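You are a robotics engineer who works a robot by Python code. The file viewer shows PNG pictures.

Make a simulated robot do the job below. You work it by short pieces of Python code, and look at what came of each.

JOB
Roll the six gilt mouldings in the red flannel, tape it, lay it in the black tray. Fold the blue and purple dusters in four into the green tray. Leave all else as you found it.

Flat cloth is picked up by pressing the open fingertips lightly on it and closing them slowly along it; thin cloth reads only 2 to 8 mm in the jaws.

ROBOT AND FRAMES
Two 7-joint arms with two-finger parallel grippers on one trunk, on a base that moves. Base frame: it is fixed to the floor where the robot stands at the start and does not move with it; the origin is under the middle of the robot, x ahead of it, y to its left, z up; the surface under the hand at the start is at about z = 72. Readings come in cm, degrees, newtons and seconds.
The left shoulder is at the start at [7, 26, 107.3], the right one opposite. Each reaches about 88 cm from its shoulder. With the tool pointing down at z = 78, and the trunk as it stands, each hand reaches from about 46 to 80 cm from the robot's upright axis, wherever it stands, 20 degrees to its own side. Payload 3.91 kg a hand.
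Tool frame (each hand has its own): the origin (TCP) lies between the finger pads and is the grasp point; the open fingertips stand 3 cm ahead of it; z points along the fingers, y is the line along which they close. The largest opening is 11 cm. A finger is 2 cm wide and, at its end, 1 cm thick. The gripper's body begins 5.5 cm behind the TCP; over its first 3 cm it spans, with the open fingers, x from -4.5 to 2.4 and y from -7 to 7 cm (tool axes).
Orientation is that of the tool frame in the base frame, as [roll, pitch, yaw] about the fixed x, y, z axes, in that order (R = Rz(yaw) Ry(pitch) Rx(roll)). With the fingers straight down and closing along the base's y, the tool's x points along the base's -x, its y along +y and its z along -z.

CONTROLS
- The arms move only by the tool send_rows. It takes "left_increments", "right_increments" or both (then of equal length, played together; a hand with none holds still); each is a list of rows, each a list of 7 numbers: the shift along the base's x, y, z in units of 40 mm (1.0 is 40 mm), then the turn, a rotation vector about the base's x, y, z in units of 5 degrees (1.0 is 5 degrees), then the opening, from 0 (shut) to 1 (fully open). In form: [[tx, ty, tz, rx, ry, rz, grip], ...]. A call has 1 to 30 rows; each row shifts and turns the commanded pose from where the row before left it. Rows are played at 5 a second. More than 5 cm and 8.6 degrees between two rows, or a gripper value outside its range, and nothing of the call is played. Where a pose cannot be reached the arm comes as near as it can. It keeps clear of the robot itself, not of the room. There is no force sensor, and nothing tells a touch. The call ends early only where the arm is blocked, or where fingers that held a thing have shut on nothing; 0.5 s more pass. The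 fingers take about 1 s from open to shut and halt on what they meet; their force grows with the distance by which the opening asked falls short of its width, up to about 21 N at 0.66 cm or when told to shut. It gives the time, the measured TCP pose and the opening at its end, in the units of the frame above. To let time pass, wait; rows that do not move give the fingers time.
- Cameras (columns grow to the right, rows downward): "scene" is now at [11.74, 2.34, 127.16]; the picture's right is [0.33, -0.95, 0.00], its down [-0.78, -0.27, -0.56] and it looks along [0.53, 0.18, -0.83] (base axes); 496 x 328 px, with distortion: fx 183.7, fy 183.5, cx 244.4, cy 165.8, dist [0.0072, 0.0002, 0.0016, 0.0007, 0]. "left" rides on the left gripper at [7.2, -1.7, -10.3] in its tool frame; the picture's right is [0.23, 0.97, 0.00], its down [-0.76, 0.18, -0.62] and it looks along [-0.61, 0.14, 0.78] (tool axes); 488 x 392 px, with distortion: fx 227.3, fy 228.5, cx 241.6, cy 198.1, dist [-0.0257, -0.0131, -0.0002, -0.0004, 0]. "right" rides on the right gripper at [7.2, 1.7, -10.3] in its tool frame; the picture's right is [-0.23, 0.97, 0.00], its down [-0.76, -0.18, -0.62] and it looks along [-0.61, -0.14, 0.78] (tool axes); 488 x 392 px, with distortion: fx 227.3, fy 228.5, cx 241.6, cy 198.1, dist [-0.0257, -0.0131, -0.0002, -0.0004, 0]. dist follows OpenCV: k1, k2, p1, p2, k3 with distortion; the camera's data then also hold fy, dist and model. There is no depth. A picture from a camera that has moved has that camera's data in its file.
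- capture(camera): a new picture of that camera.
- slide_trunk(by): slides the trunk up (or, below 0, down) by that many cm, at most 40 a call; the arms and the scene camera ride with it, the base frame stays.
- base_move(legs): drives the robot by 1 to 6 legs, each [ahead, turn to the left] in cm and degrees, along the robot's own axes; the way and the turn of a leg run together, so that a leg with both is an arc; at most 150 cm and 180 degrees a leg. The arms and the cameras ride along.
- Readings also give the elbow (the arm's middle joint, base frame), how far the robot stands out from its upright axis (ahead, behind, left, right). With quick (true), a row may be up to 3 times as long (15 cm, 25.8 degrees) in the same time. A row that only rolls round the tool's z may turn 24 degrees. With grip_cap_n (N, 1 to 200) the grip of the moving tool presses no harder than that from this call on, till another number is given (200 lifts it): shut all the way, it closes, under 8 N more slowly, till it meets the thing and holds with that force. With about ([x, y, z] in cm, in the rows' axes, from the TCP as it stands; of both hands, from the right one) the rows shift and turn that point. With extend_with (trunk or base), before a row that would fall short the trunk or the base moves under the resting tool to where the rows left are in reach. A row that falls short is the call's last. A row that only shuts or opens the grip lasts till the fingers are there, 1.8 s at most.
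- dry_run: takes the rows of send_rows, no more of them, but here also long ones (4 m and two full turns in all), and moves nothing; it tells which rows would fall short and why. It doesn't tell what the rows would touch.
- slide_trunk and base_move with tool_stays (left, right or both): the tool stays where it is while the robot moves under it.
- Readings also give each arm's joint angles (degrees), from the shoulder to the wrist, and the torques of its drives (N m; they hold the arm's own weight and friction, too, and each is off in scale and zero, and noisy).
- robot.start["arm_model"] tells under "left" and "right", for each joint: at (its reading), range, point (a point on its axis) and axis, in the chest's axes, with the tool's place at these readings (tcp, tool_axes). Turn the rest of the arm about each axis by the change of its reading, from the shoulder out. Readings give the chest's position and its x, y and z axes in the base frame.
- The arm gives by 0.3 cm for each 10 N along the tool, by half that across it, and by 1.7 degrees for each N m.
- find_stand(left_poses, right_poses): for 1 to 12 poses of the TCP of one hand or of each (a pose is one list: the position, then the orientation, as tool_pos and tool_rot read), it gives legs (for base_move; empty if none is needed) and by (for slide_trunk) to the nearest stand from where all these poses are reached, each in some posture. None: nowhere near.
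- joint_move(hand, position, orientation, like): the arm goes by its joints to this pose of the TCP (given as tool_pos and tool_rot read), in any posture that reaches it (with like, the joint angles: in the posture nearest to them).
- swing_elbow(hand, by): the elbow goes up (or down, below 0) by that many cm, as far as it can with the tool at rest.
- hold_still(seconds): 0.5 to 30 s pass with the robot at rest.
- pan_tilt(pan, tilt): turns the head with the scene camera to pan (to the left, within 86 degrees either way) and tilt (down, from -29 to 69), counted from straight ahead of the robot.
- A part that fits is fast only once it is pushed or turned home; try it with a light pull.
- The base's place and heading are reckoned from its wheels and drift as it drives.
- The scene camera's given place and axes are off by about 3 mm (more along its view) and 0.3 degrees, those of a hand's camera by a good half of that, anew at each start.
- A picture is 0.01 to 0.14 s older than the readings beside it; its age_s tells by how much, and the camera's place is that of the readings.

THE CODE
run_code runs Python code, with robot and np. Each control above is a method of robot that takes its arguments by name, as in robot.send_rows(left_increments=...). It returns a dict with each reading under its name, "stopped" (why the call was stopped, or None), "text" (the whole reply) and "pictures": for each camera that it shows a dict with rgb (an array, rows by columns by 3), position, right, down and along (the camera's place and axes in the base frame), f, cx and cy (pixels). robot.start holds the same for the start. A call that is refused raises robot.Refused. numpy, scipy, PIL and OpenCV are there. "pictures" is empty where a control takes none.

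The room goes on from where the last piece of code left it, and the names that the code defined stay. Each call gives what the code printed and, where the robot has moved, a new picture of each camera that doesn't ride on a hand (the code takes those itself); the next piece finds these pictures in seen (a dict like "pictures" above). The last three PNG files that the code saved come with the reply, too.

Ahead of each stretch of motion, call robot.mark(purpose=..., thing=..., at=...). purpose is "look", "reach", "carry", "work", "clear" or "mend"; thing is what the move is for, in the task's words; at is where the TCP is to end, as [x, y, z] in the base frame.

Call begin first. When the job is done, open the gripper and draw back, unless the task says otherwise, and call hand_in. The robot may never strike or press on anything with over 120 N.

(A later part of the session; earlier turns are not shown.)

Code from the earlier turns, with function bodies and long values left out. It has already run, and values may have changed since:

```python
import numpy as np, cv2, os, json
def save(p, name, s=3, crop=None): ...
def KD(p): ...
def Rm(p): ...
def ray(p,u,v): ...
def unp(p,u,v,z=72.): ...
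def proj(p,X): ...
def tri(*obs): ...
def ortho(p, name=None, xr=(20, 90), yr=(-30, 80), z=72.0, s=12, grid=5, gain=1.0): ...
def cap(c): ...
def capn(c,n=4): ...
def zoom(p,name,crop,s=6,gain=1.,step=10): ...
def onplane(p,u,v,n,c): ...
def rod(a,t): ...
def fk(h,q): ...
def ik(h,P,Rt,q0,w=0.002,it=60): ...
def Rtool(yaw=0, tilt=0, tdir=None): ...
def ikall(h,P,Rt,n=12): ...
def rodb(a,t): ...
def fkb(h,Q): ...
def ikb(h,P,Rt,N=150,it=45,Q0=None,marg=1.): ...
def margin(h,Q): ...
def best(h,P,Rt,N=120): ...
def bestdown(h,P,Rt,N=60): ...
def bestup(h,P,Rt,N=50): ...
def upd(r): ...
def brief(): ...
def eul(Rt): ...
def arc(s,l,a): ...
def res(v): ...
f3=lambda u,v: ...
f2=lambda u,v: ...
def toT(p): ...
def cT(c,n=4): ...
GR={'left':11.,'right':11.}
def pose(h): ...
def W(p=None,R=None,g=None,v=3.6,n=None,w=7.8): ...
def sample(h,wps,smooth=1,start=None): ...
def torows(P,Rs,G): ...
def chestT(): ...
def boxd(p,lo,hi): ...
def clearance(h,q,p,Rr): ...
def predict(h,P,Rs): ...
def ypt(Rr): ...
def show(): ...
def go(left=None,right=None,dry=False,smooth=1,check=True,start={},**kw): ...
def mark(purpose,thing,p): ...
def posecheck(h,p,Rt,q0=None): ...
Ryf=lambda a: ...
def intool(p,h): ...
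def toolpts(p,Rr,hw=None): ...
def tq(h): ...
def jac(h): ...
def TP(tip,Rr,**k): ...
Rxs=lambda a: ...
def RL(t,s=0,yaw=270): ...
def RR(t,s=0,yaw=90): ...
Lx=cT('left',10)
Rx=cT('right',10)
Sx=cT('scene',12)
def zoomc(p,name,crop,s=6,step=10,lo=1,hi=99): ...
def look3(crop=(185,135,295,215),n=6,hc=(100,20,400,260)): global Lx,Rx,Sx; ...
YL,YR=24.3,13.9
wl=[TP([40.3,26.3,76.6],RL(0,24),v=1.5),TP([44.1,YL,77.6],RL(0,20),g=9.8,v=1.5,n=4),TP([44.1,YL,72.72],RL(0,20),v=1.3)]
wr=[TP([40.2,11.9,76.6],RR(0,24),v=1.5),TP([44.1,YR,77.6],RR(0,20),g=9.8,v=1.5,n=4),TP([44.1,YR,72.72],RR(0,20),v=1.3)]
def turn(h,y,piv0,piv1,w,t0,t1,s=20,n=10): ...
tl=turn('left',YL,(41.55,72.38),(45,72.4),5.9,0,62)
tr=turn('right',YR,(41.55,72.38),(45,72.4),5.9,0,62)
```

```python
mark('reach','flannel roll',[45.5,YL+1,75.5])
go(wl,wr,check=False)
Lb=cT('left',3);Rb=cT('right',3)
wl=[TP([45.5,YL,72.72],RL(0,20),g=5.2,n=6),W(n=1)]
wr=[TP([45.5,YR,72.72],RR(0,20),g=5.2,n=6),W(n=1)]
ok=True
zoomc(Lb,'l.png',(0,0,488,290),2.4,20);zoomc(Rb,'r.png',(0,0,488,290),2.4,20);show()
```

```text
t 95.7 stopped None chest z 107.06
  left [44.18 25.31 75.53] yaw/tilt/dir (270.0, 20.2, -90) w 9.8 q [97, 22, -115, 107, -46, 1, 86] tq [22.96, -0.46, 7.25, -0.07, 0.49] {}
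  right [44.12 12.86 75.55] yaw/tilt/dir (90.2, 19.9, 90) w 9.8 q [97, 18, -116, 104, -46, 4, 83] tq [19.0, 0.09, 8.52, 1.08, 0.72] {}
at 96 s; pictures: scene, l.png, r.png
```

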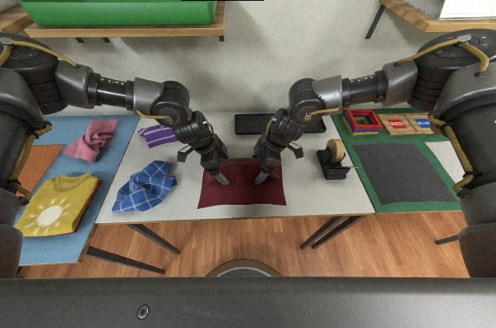

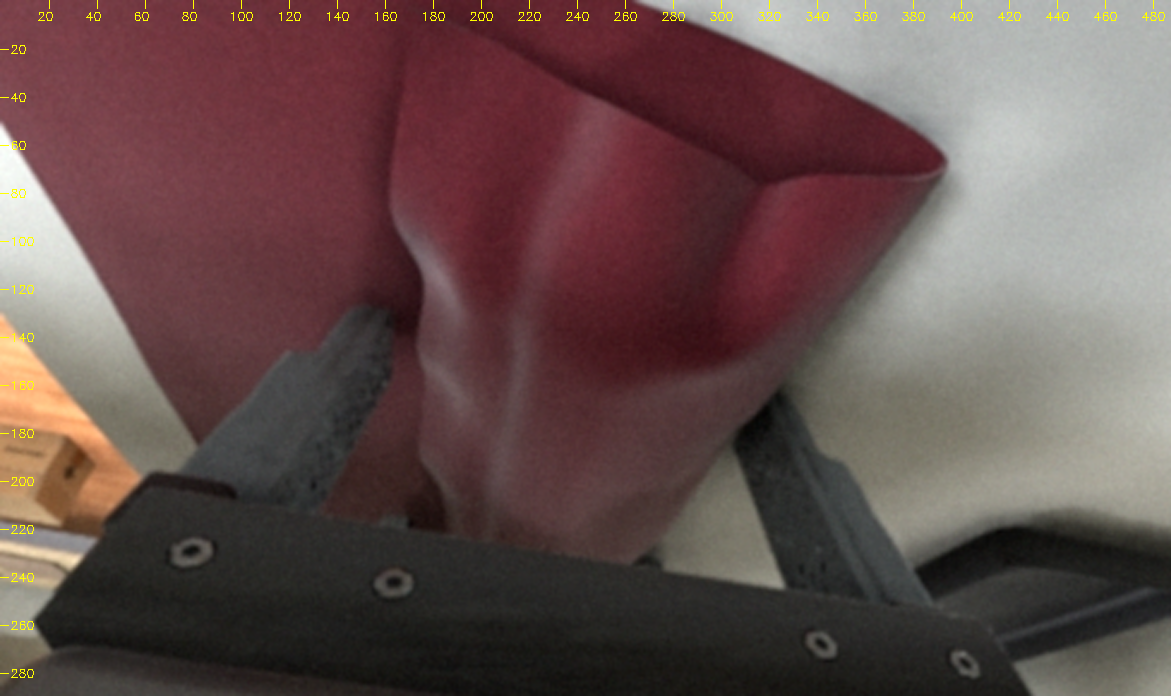

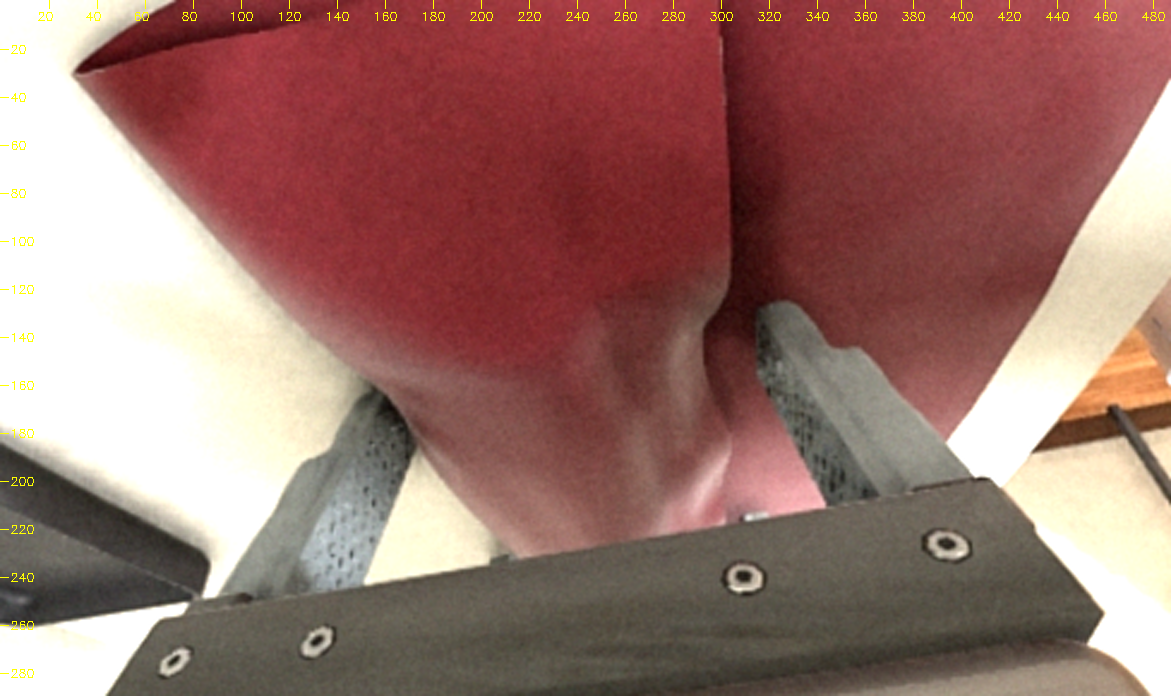

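```python
go(wl,wr,smooth=0,grip_cap_n=10)
look3(hc=(0,0,440,280))
```

```text
t 97.8 stopped None chest z 107.5
  left [45.47 25.35 75.55] yaw/tilt/dir (270.0, 19.9, -90) w 6.33 q [97, 21, -116, 104, -45, 2, 85] tq [23.74, -0.9, 7.64, -0.74, 0.3] {}
  right [45.5  12.83 75.53] yaw/tilt/dir (89.9, 19.9, 90) w 6.33 q [96, 17, -116, 100, -46, 5, 81] tq [19.33, 0.36, 8.62, -0.17, 0.79] {}
at 99 s; pictures: scene, l.png, r.png, s.png
```

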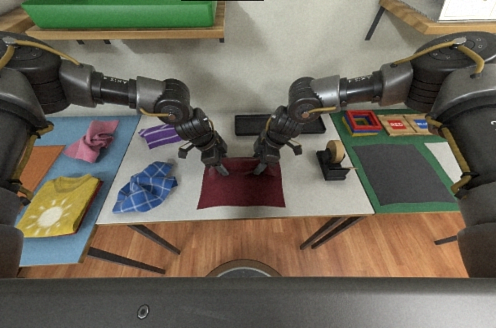

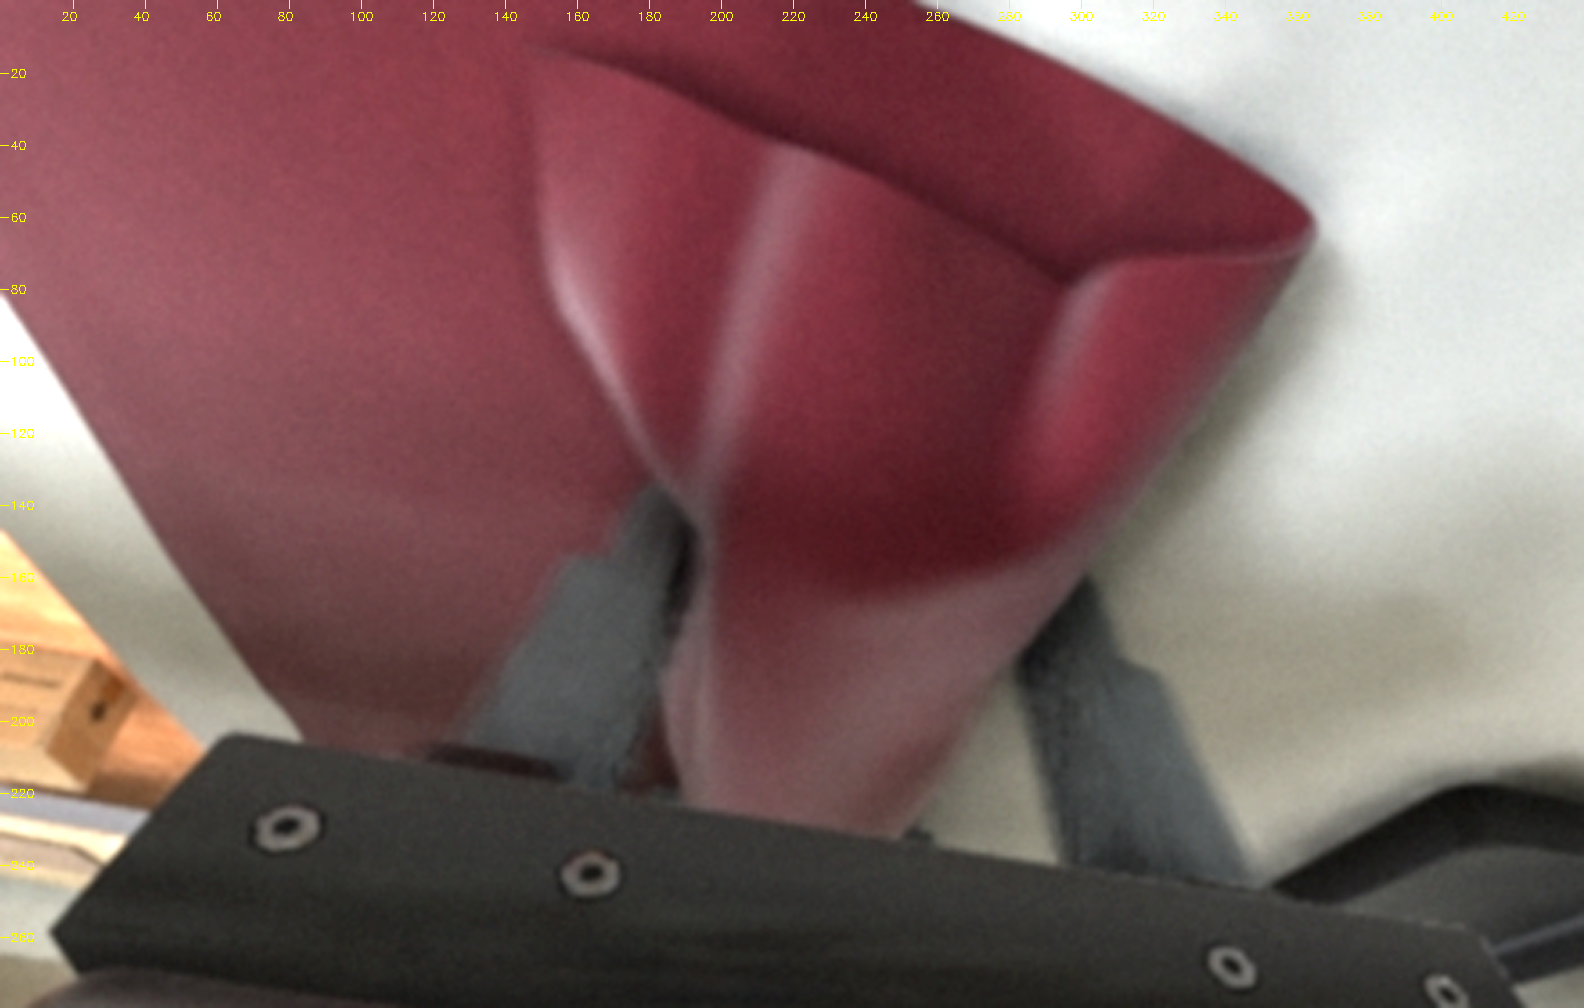

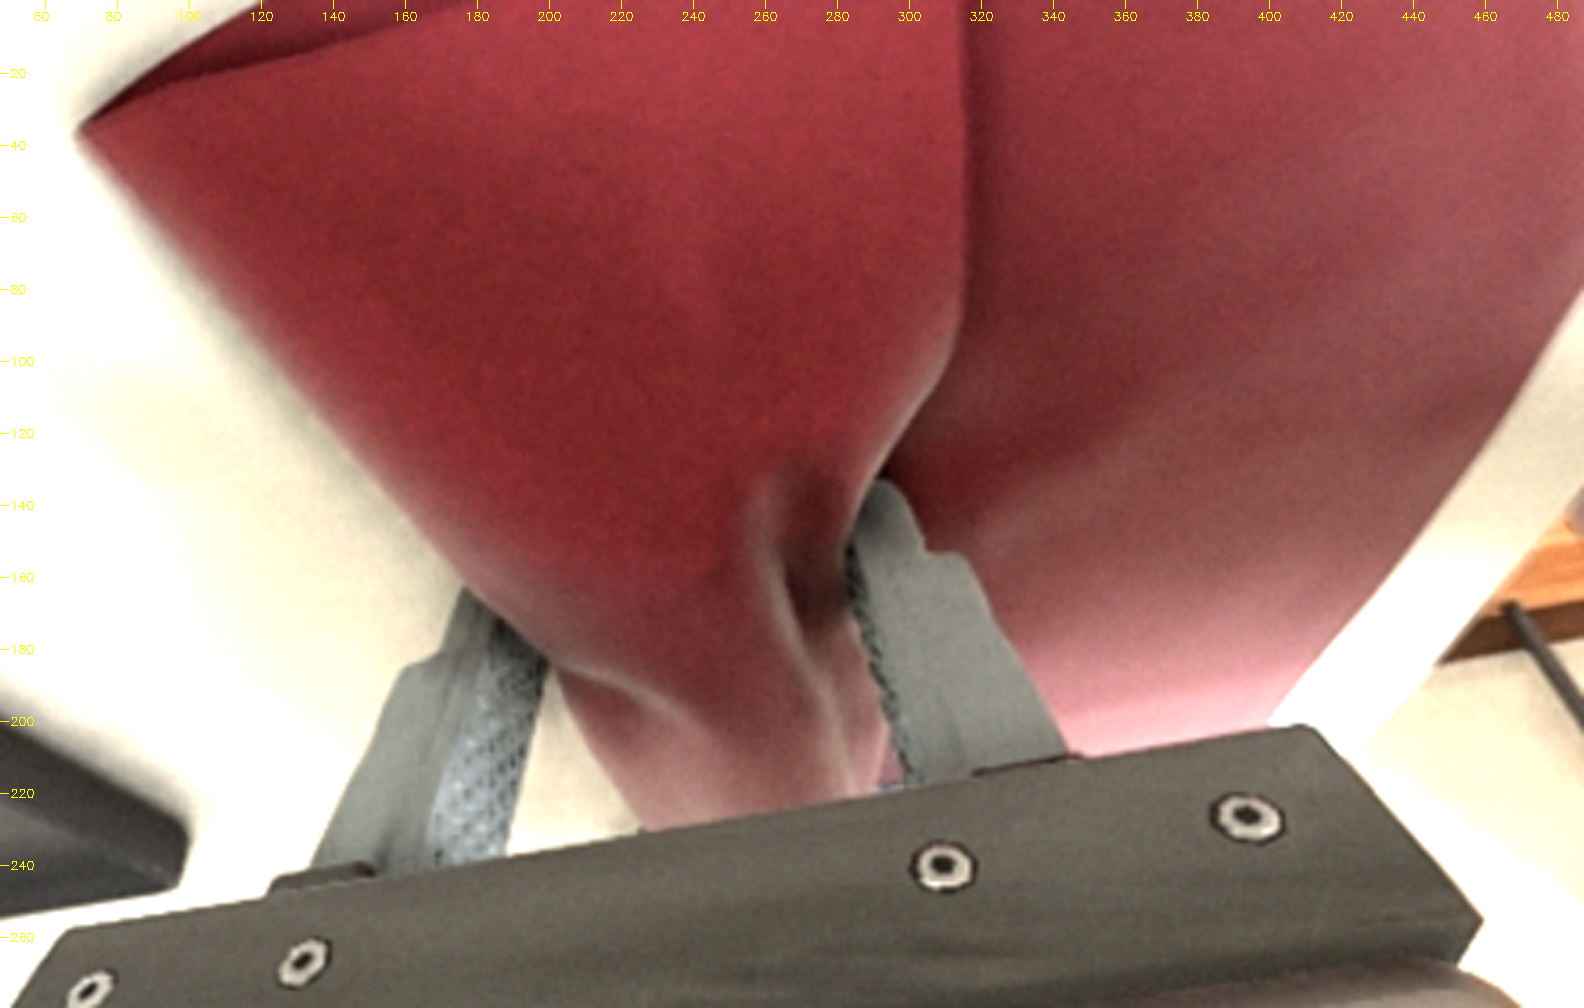

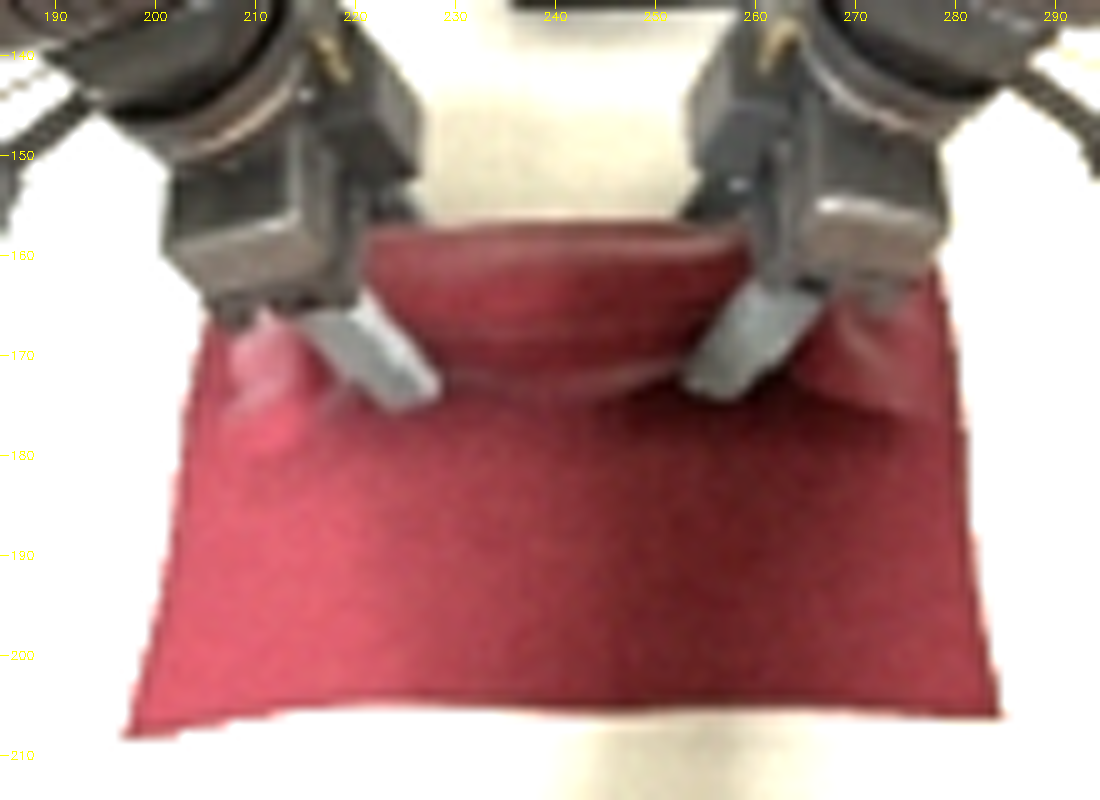

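```python
tl=turn('left',YL,(41.33,72.42),(45,72.9),6.33,0,56,n=11);tr=turn('right',YR,(41.33,72.42),(45,72.9),6.33,0,56,n=11)
go(tl,tr,dry=True)
mark('work','roll the flannel bundle',[44.5,YL+1,78])
go(tl,tr)
look3(hc=(0,0,440,280))
```

```text
rows {'left': 11, 'right': 11}
 pred left err 0.0 margin 15 {'shelfL': 6.6, 'table': 3.9} q [91, 15, -123, 129, -51, -77, 90]
 pred right err 0.0 margin 11 {'table': 3.9} q [94, 16, -135, 127, -2, -73, 48]
every row is in reach
STOPPED stopped in row 5 (left hand): the held thing left the tool; the commanded pose is now the measured one t: 104.6
left_tool_pos: [41.98, 30.54, 77.23]
left_tool_rot: [154.7, 18.2, 88.3]
left_grip_width: 5.14
left_joint angles: [98.6, 20.9, -118.6, 119.5, -44.2, -29.7, 87.0]
left_joint torques: [21.77, 0.14, 7.48, -0.4, 0.5, -0.5, 0.0]
left_elbow: [32.7, 59.6, 111.3]
right_tool_pos: [43.48, 18.17, 77.18]
right_tool_rot: [-154.2, 18.5, -74.4]
right_grip_width: 5.11
right_joint angles: [98.0, 19.3, -117.9, 116.9, -42.2, -27.7, 82.0]
right_joint torques: [18.62, -0.35, 8.84, 0.99, 0.7, -0.4, -0.12]
right_elbow: [39.2, -12.9, 111.0]
left joints allow a turn about the tool's z of: [260.0, -90.0]
right 
t 104.6 stopped stopped in row 5 (left hand): the held thing left the tool; the commanded pose is now the measured one chest z 107.28
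  left [45.34 25.28 77.23] yaw/tilt/dir (265.5, 30.8, -42) w 5.14 q [99, 21, -119, 120, -44, -30, 87] tq [21.77, 0.14, 7.48, -0.4, 0.5] {}
  right [45.35 12.81 77.18] yaw/tilt/dir (94.4, 31.4, 42) w 5.11 q [98, 19, -118, 117, -42, -28, 82] tq [18.62, -0.35, 8.84, 0.99, 0.7] {}
at 105 s; pictures: scene, l.png, r.png, s.png
```

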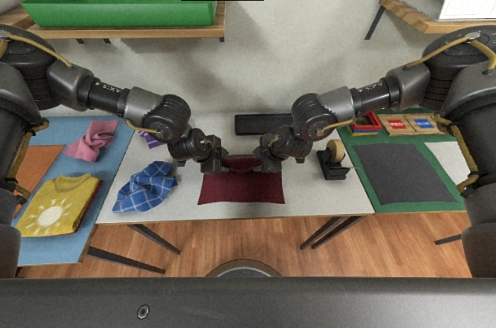

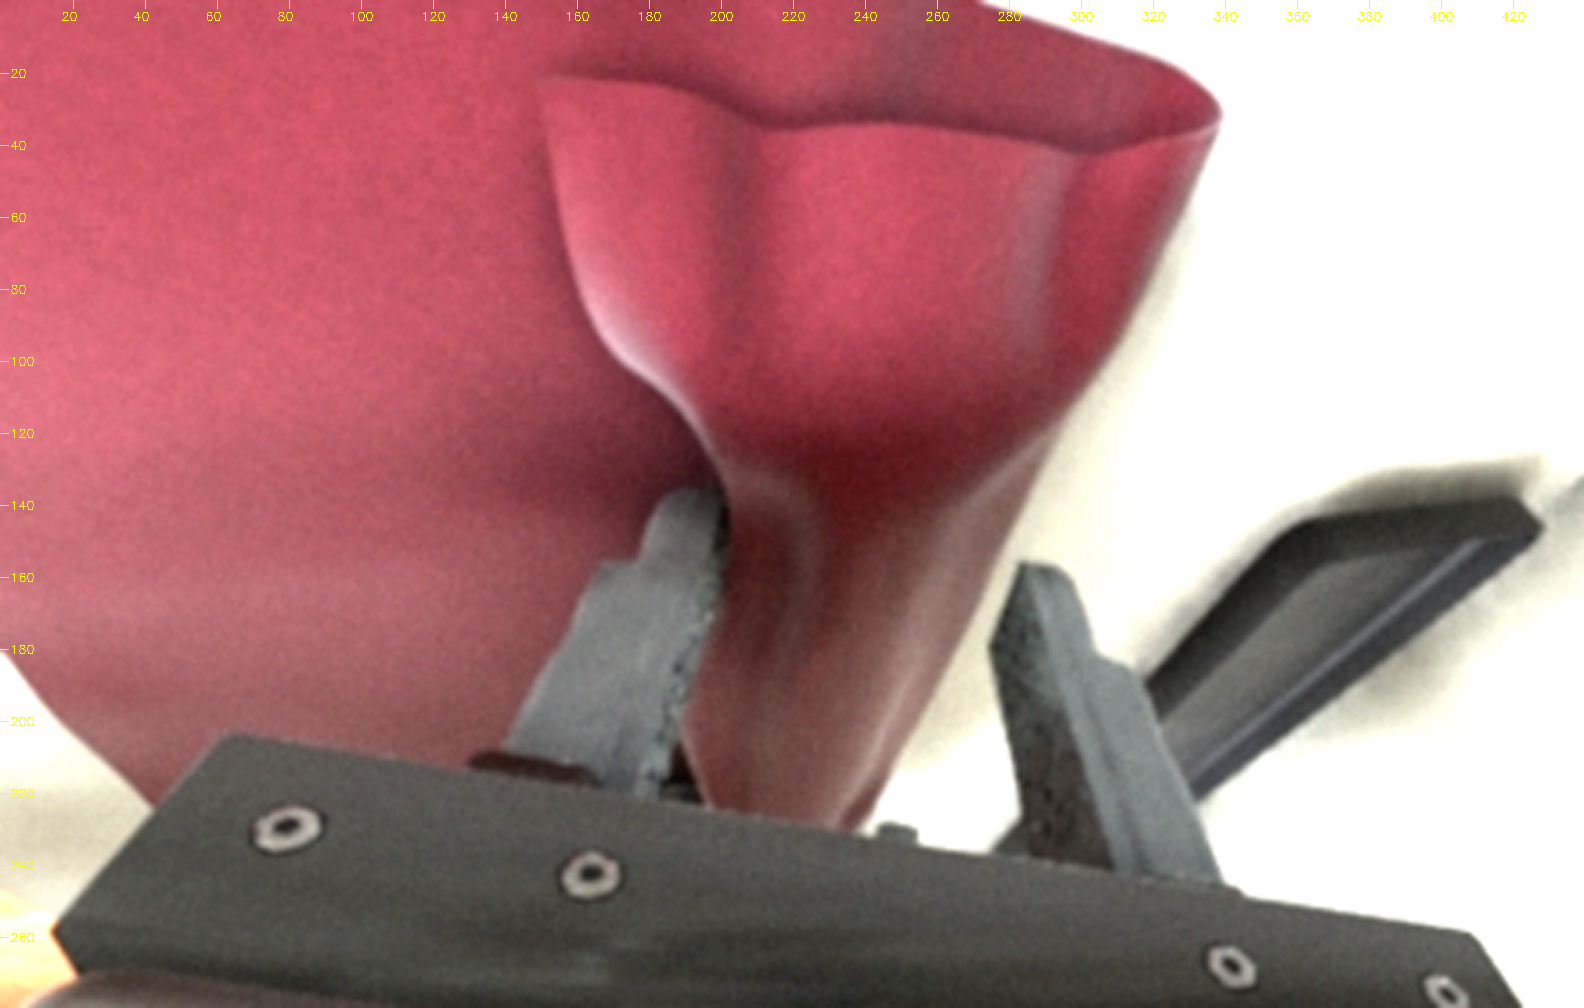

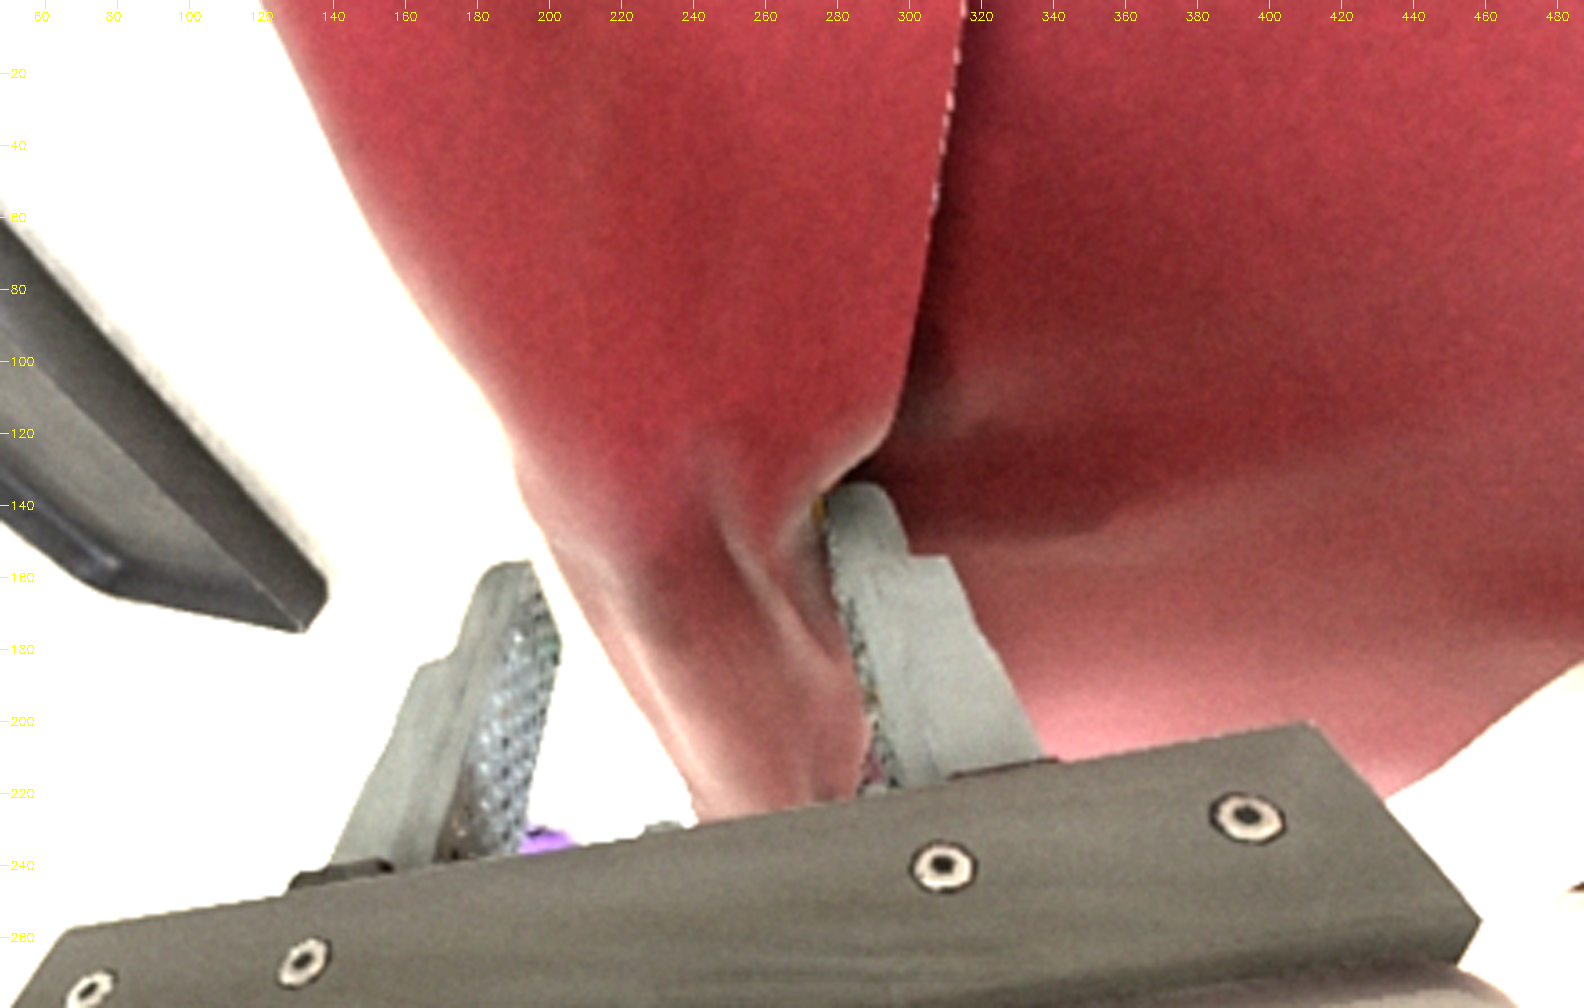

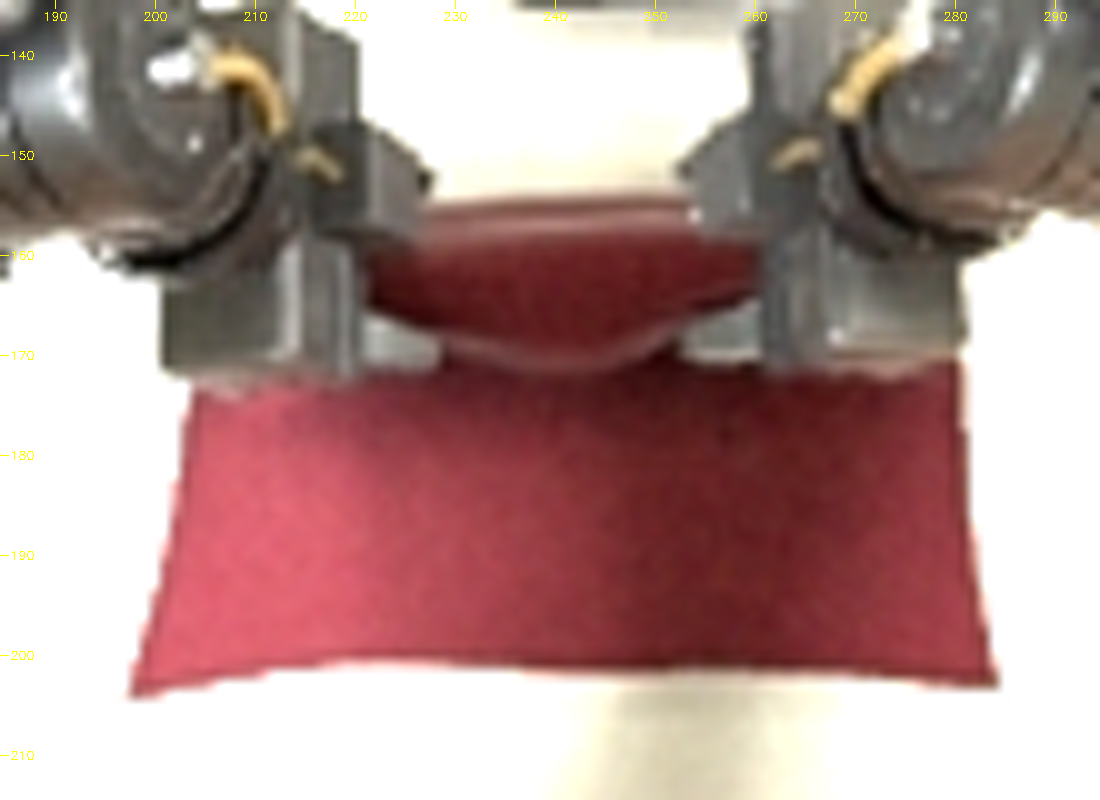

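```python
for u,v in [(197.5,204),(216,200.6),(240,201.3),(264,202),(284.3,203)]: print(u,v,unp(Sx,u,v,72.2))
GR['left']=GR['right']=5.15
wl=[TP([45.0,YL,74.9],RL(22,20),g=8.2,n=3),TP([43.2,YL+1,78.3],RL(14,16),v=1.6),TP([35.5,27.3,76.5],RL(0,4),g=3,v=2.2),TP([33.6,27.3,73.2],RL(0,0),v=1.5)]
wr=[TP([45.0,YR,74.9],RR(22,20),g=8.2,n=3),TP([43.2,YR-1,78.3],RR(14,16),v=1.6),TP([35.3,10.9,76.5],RR(0,4),g=3,v=2.2),TP([33.3,10.9,73.2],RR(0,0),v=1.5)]
go(wl,wr,dry=True)
```

```text
197.5 204 [31.64 33.59 72.2 ]
216 200.6 [32.6  27.75 72.2 ]
240 201.3 [32.07 20.01 72.2 ]
264 202 [31.56 12.31 72.2 ]
284.3 203 [31.    5.85 72.2 ]
rows {'left': 13, 'right': 13}
 pred left err 0.0 margin 19 {'shelfL': 7.1, 'table': 6.9} q [104, 7, -119, 125, -59, -3, 115]
 pred right err 0.0 margin 21 {'table': 6.8} q [104, 5, -119, 123, -60, -2, 111]
every row is in reach
at 105 s; pictures: scene
```

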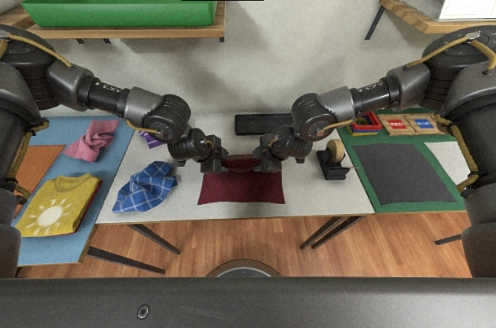

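```python
show()
mark('reach','near edge of the red flannel',[33.6,27.3,75.1])
go(wl,wr)
Lx=cT('left',6);Rx=cT('right',6);Sx=cT('scene',8)
zoomc(Lx,'l.png',(0,0,488,290),2.4,20);zoomc(Rx,'r.png',(0,0,488,290),2.4,20);zoomc(Sx,'s.png',(185,135,295,215),10);
```

```text
t 104.6 stopped stopped in row 5 (left hand): the held thing left the tool; the commanded pose is now the measured one chest z 107.28
  left [45.34 25.28 77.23] yaw/tilt/dir (265.5, 30.8, -42) w 5.14 q [99, 21, -119, 120, -44, -30, 87] tq [21.77, 0.14, 7.48, -0.4, 0.5] {}
  right [45.35 12.81 77.18] yaw/tilt/dir (94.4, 31.4, 42) w 5.11 q [98, 19, -118, 117, -42, -28, 82] tq [18.62, -0.35, 8.84, 0.99, 0.7] {}
t 108.0 stopped None chest z 107.25
  left [33.61 27.31 76.15] yaw/tilt/dir (270.0, 0.1, 0) w 4.66 q [104, 7, -119, 125, -60, -4, 115] tq [21.1, 1.27, 6.41, 0.04, -0.04] {}
  right [33.28 10.91 76.16] yaw/tilt/dir (90.0, 0.1, 90) w 4.77 q [103, 6, -118, 123, -60, -3, 111] tq [17.3, 0.27, 7.17, 0.85, -0.14] {}
at 109 s; pictures: scene, l.png, r.png, s.png
```

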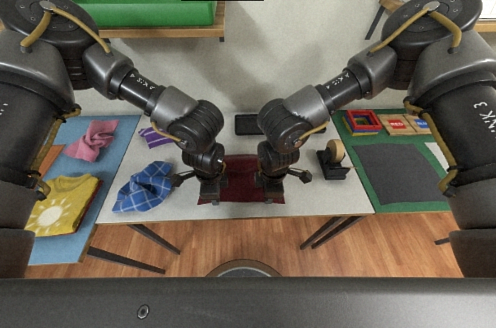

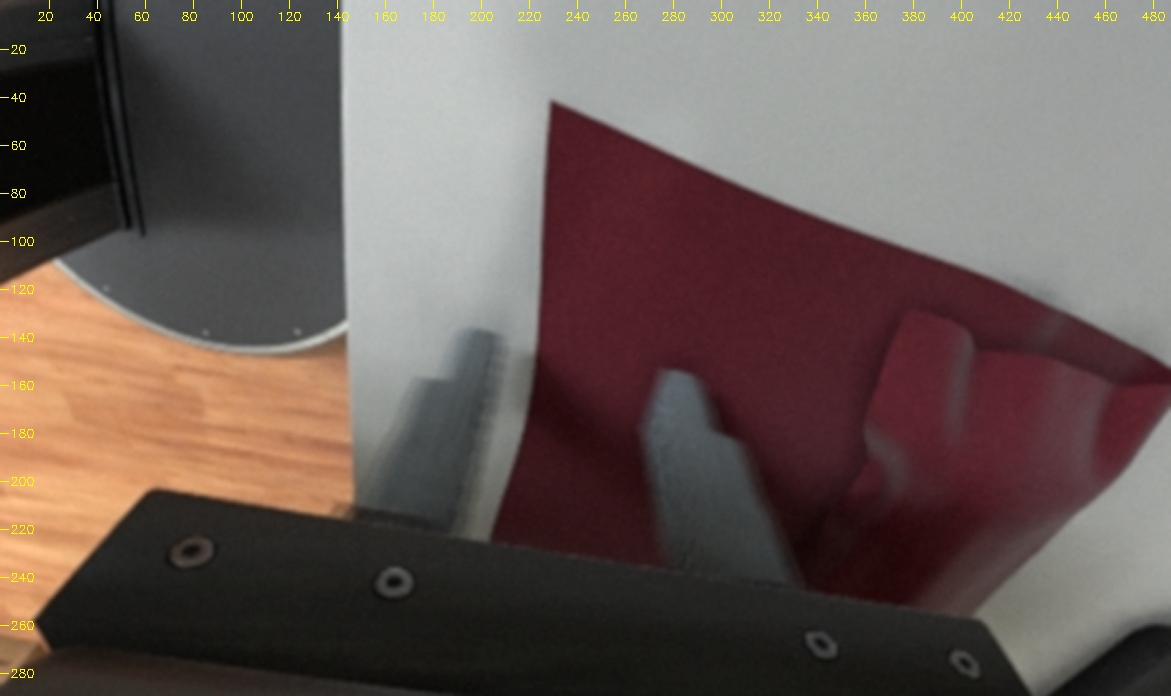

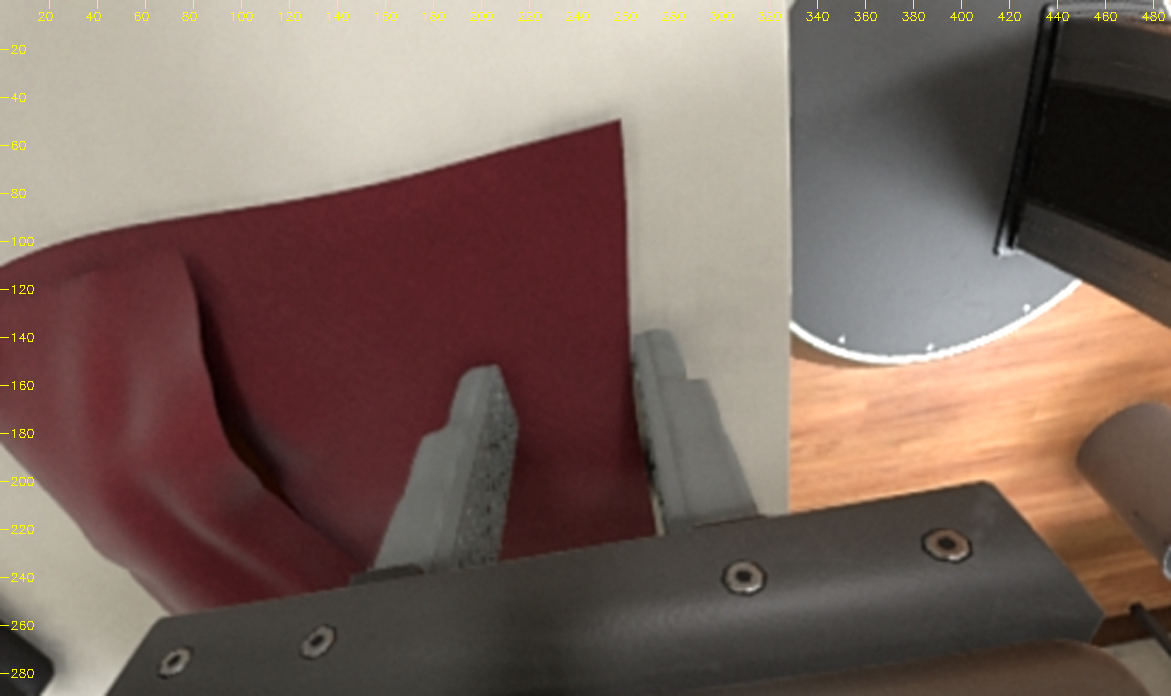

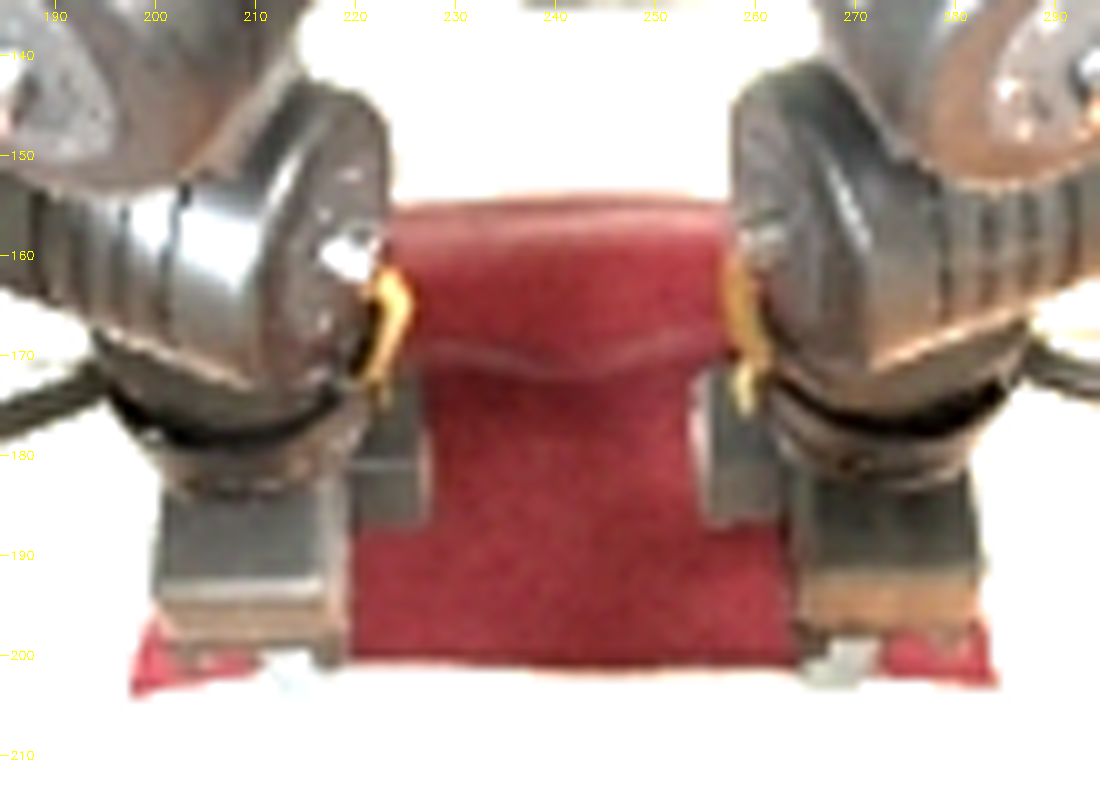

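```python
Lx=cT('left',6);Rx=cT('right',6);Sx=cT('scene',8)
ortho(Lx,'l.png',xr=(26,54),yr=(12,38),z=72.15,s=34,gain=1.9,grid=2);ortho(Rx,'r.png',xr=(26,54),yr=(0,26),z=72.15,s=34,gain=1.5,grid=2);
for u,v in [(225,155.3),(240,154.3),(255,154.3)]: print(u,v,unp(Sx,u,v,74),unp(Sx,u,v,75.5))
for u,v in [(228,170),(240,172.5),(252,169.5)]: print(u,v,unp(Sx,u,v,73),unp(Sx,u,v,74))
Lc=intool(Lx,'left');Rc_=intool(Rx,'right')
zoomc(Rx,'s.png',(0,80,330,270),3.6,20);
```

```text
225 155.3 [49.69 25.12 74.  ] [48.5  24.97 75.5 ]
240 154.3 [49.96 19.58 74.  ] [48.76 19.58 75.5 ]
255 154.3 [49.76 14.03 74.  ] [48.57 14.19 75.5 ]
228 170 [43.79 24.   73.  ] [43.12 23.92 74.  ]
240 172.5 [42.58 19.77 73.  ] [41.93 19.76 74.  ]
252 169.5 [43.7  15.47 73.  ] [43.03 15.55 74.  ]
at 109 s; pictures: l.png, r.png, s.png
```

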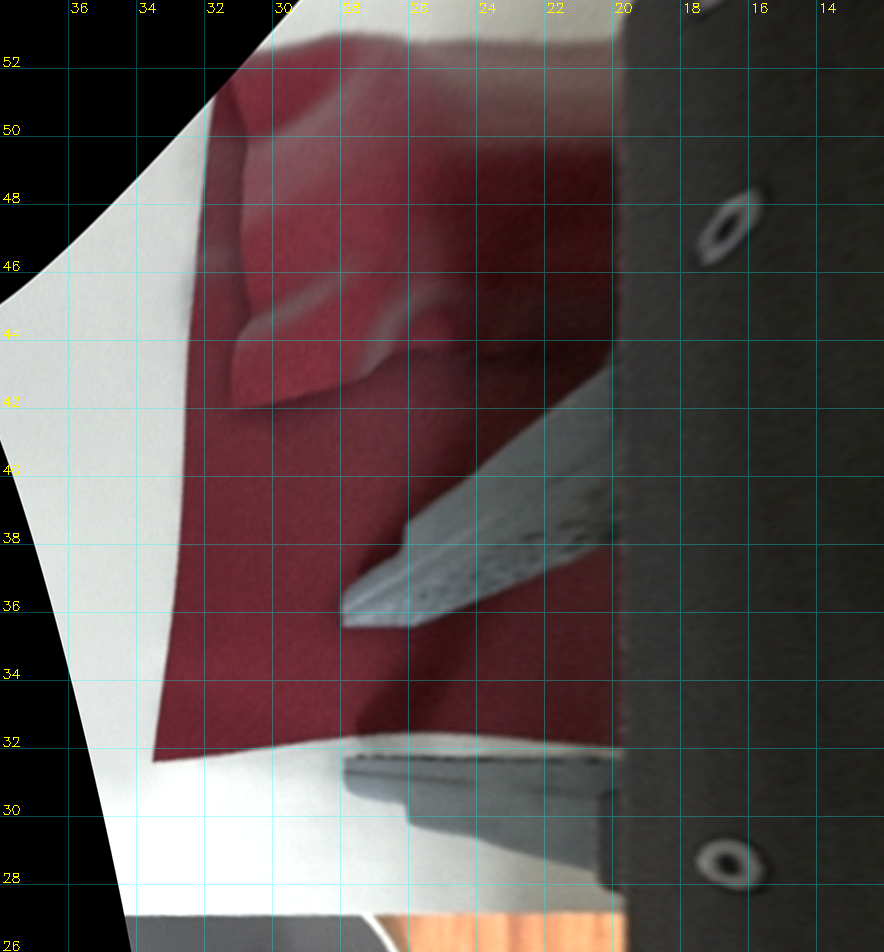

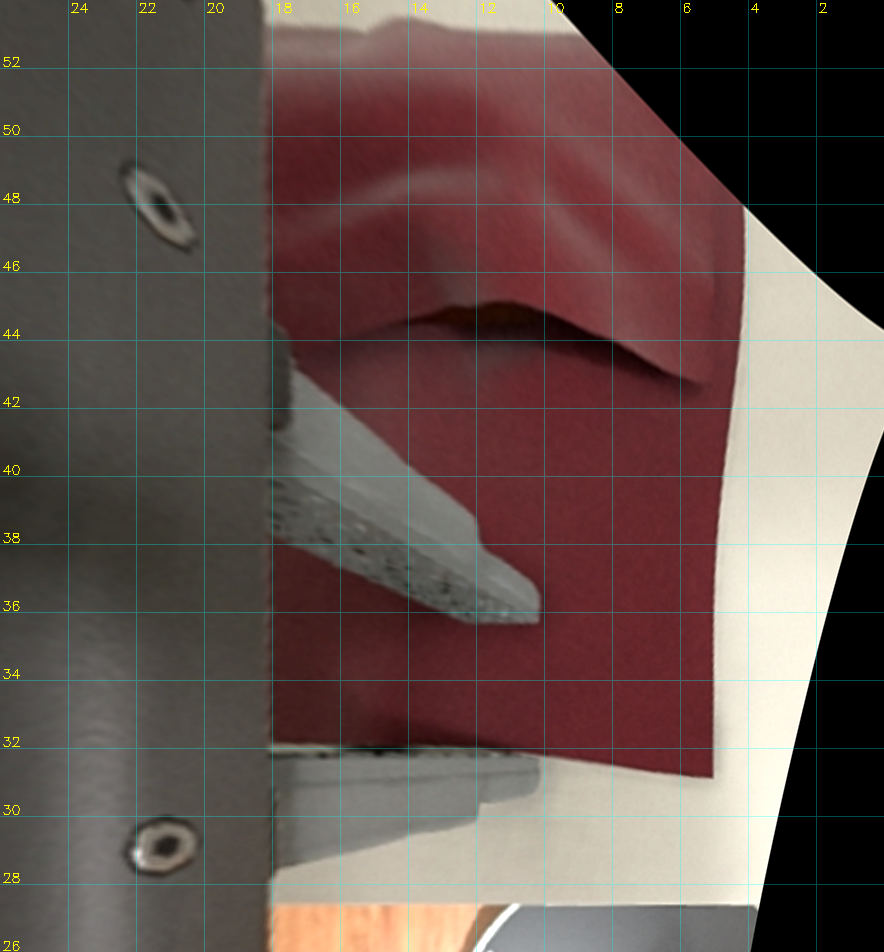

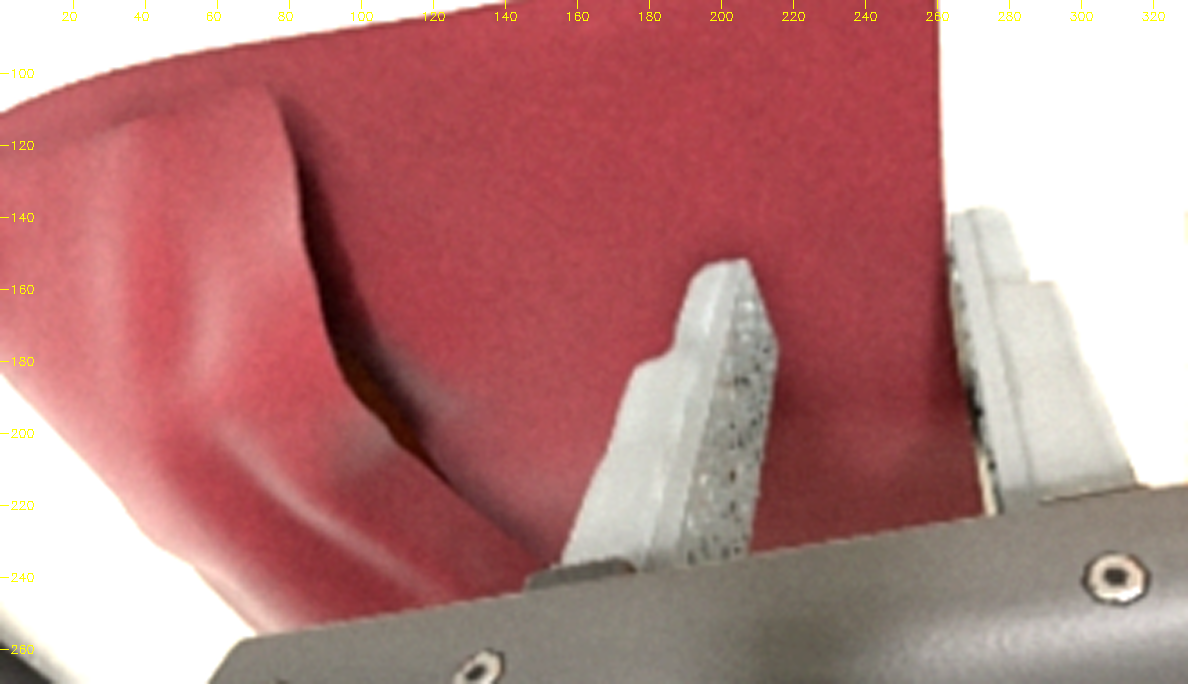

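```python
mark('reach','near edge of the red flannel',[35,27.3,75.0])
wl=[TP([33.65,27.3,72.5],RL(1.5,0),g=3.0,n=2),TP([33.65,27.3,71.92],RL(1.5,0),n=2),TP([35.0,27.3,71.92],RL(0,0),g=0,n=8),W(n=2)]
wr=[TP([33.2,10.9,72.5],RR(1.5,0),g=3.0,n=2),TP([33.2,10.9,71.92],RR(1.5,0),n=2),TP([34.55,10.9,71.92],RR(0,0),g=0,n=8),W(n=2)]
go(wl,wr,smooth=0,grip_cap_n=200)
CM={'left':(np.array(wl[2]['p']),wl[2]['R']),'right':(np.array(wr[2]['p']),wr[2]['R'])}
Lx=cT('left',6);Rx=cT('right',6)
zoomc(Lx,'l.png',(140,20,400,250),4,20);zoomc(Rx,'r.png',(88,20,348,250),4,20);
```

```text
t 111.6 stopped None chest z 107.27
  left [34.95 27.26 75.13] yaw/tilt/dir (269.9, 0.2, -90) w 0.22 q [102, 8, -120, 121, -60, -4, 111] tq [19.56, -0.32, 5.16, 0.04, -0.2] {}
  right [34.6  10.96 75.15] yaw/tilt/dir (90.3, 0.1, -180) w 0.18 q [102, 6, -120, 119, -59, -2, 107] tq [15.34, 0.79, 5.23, 0.51, -0.32] {}
at 112 s; pictures: scene, l.png, r.png
```

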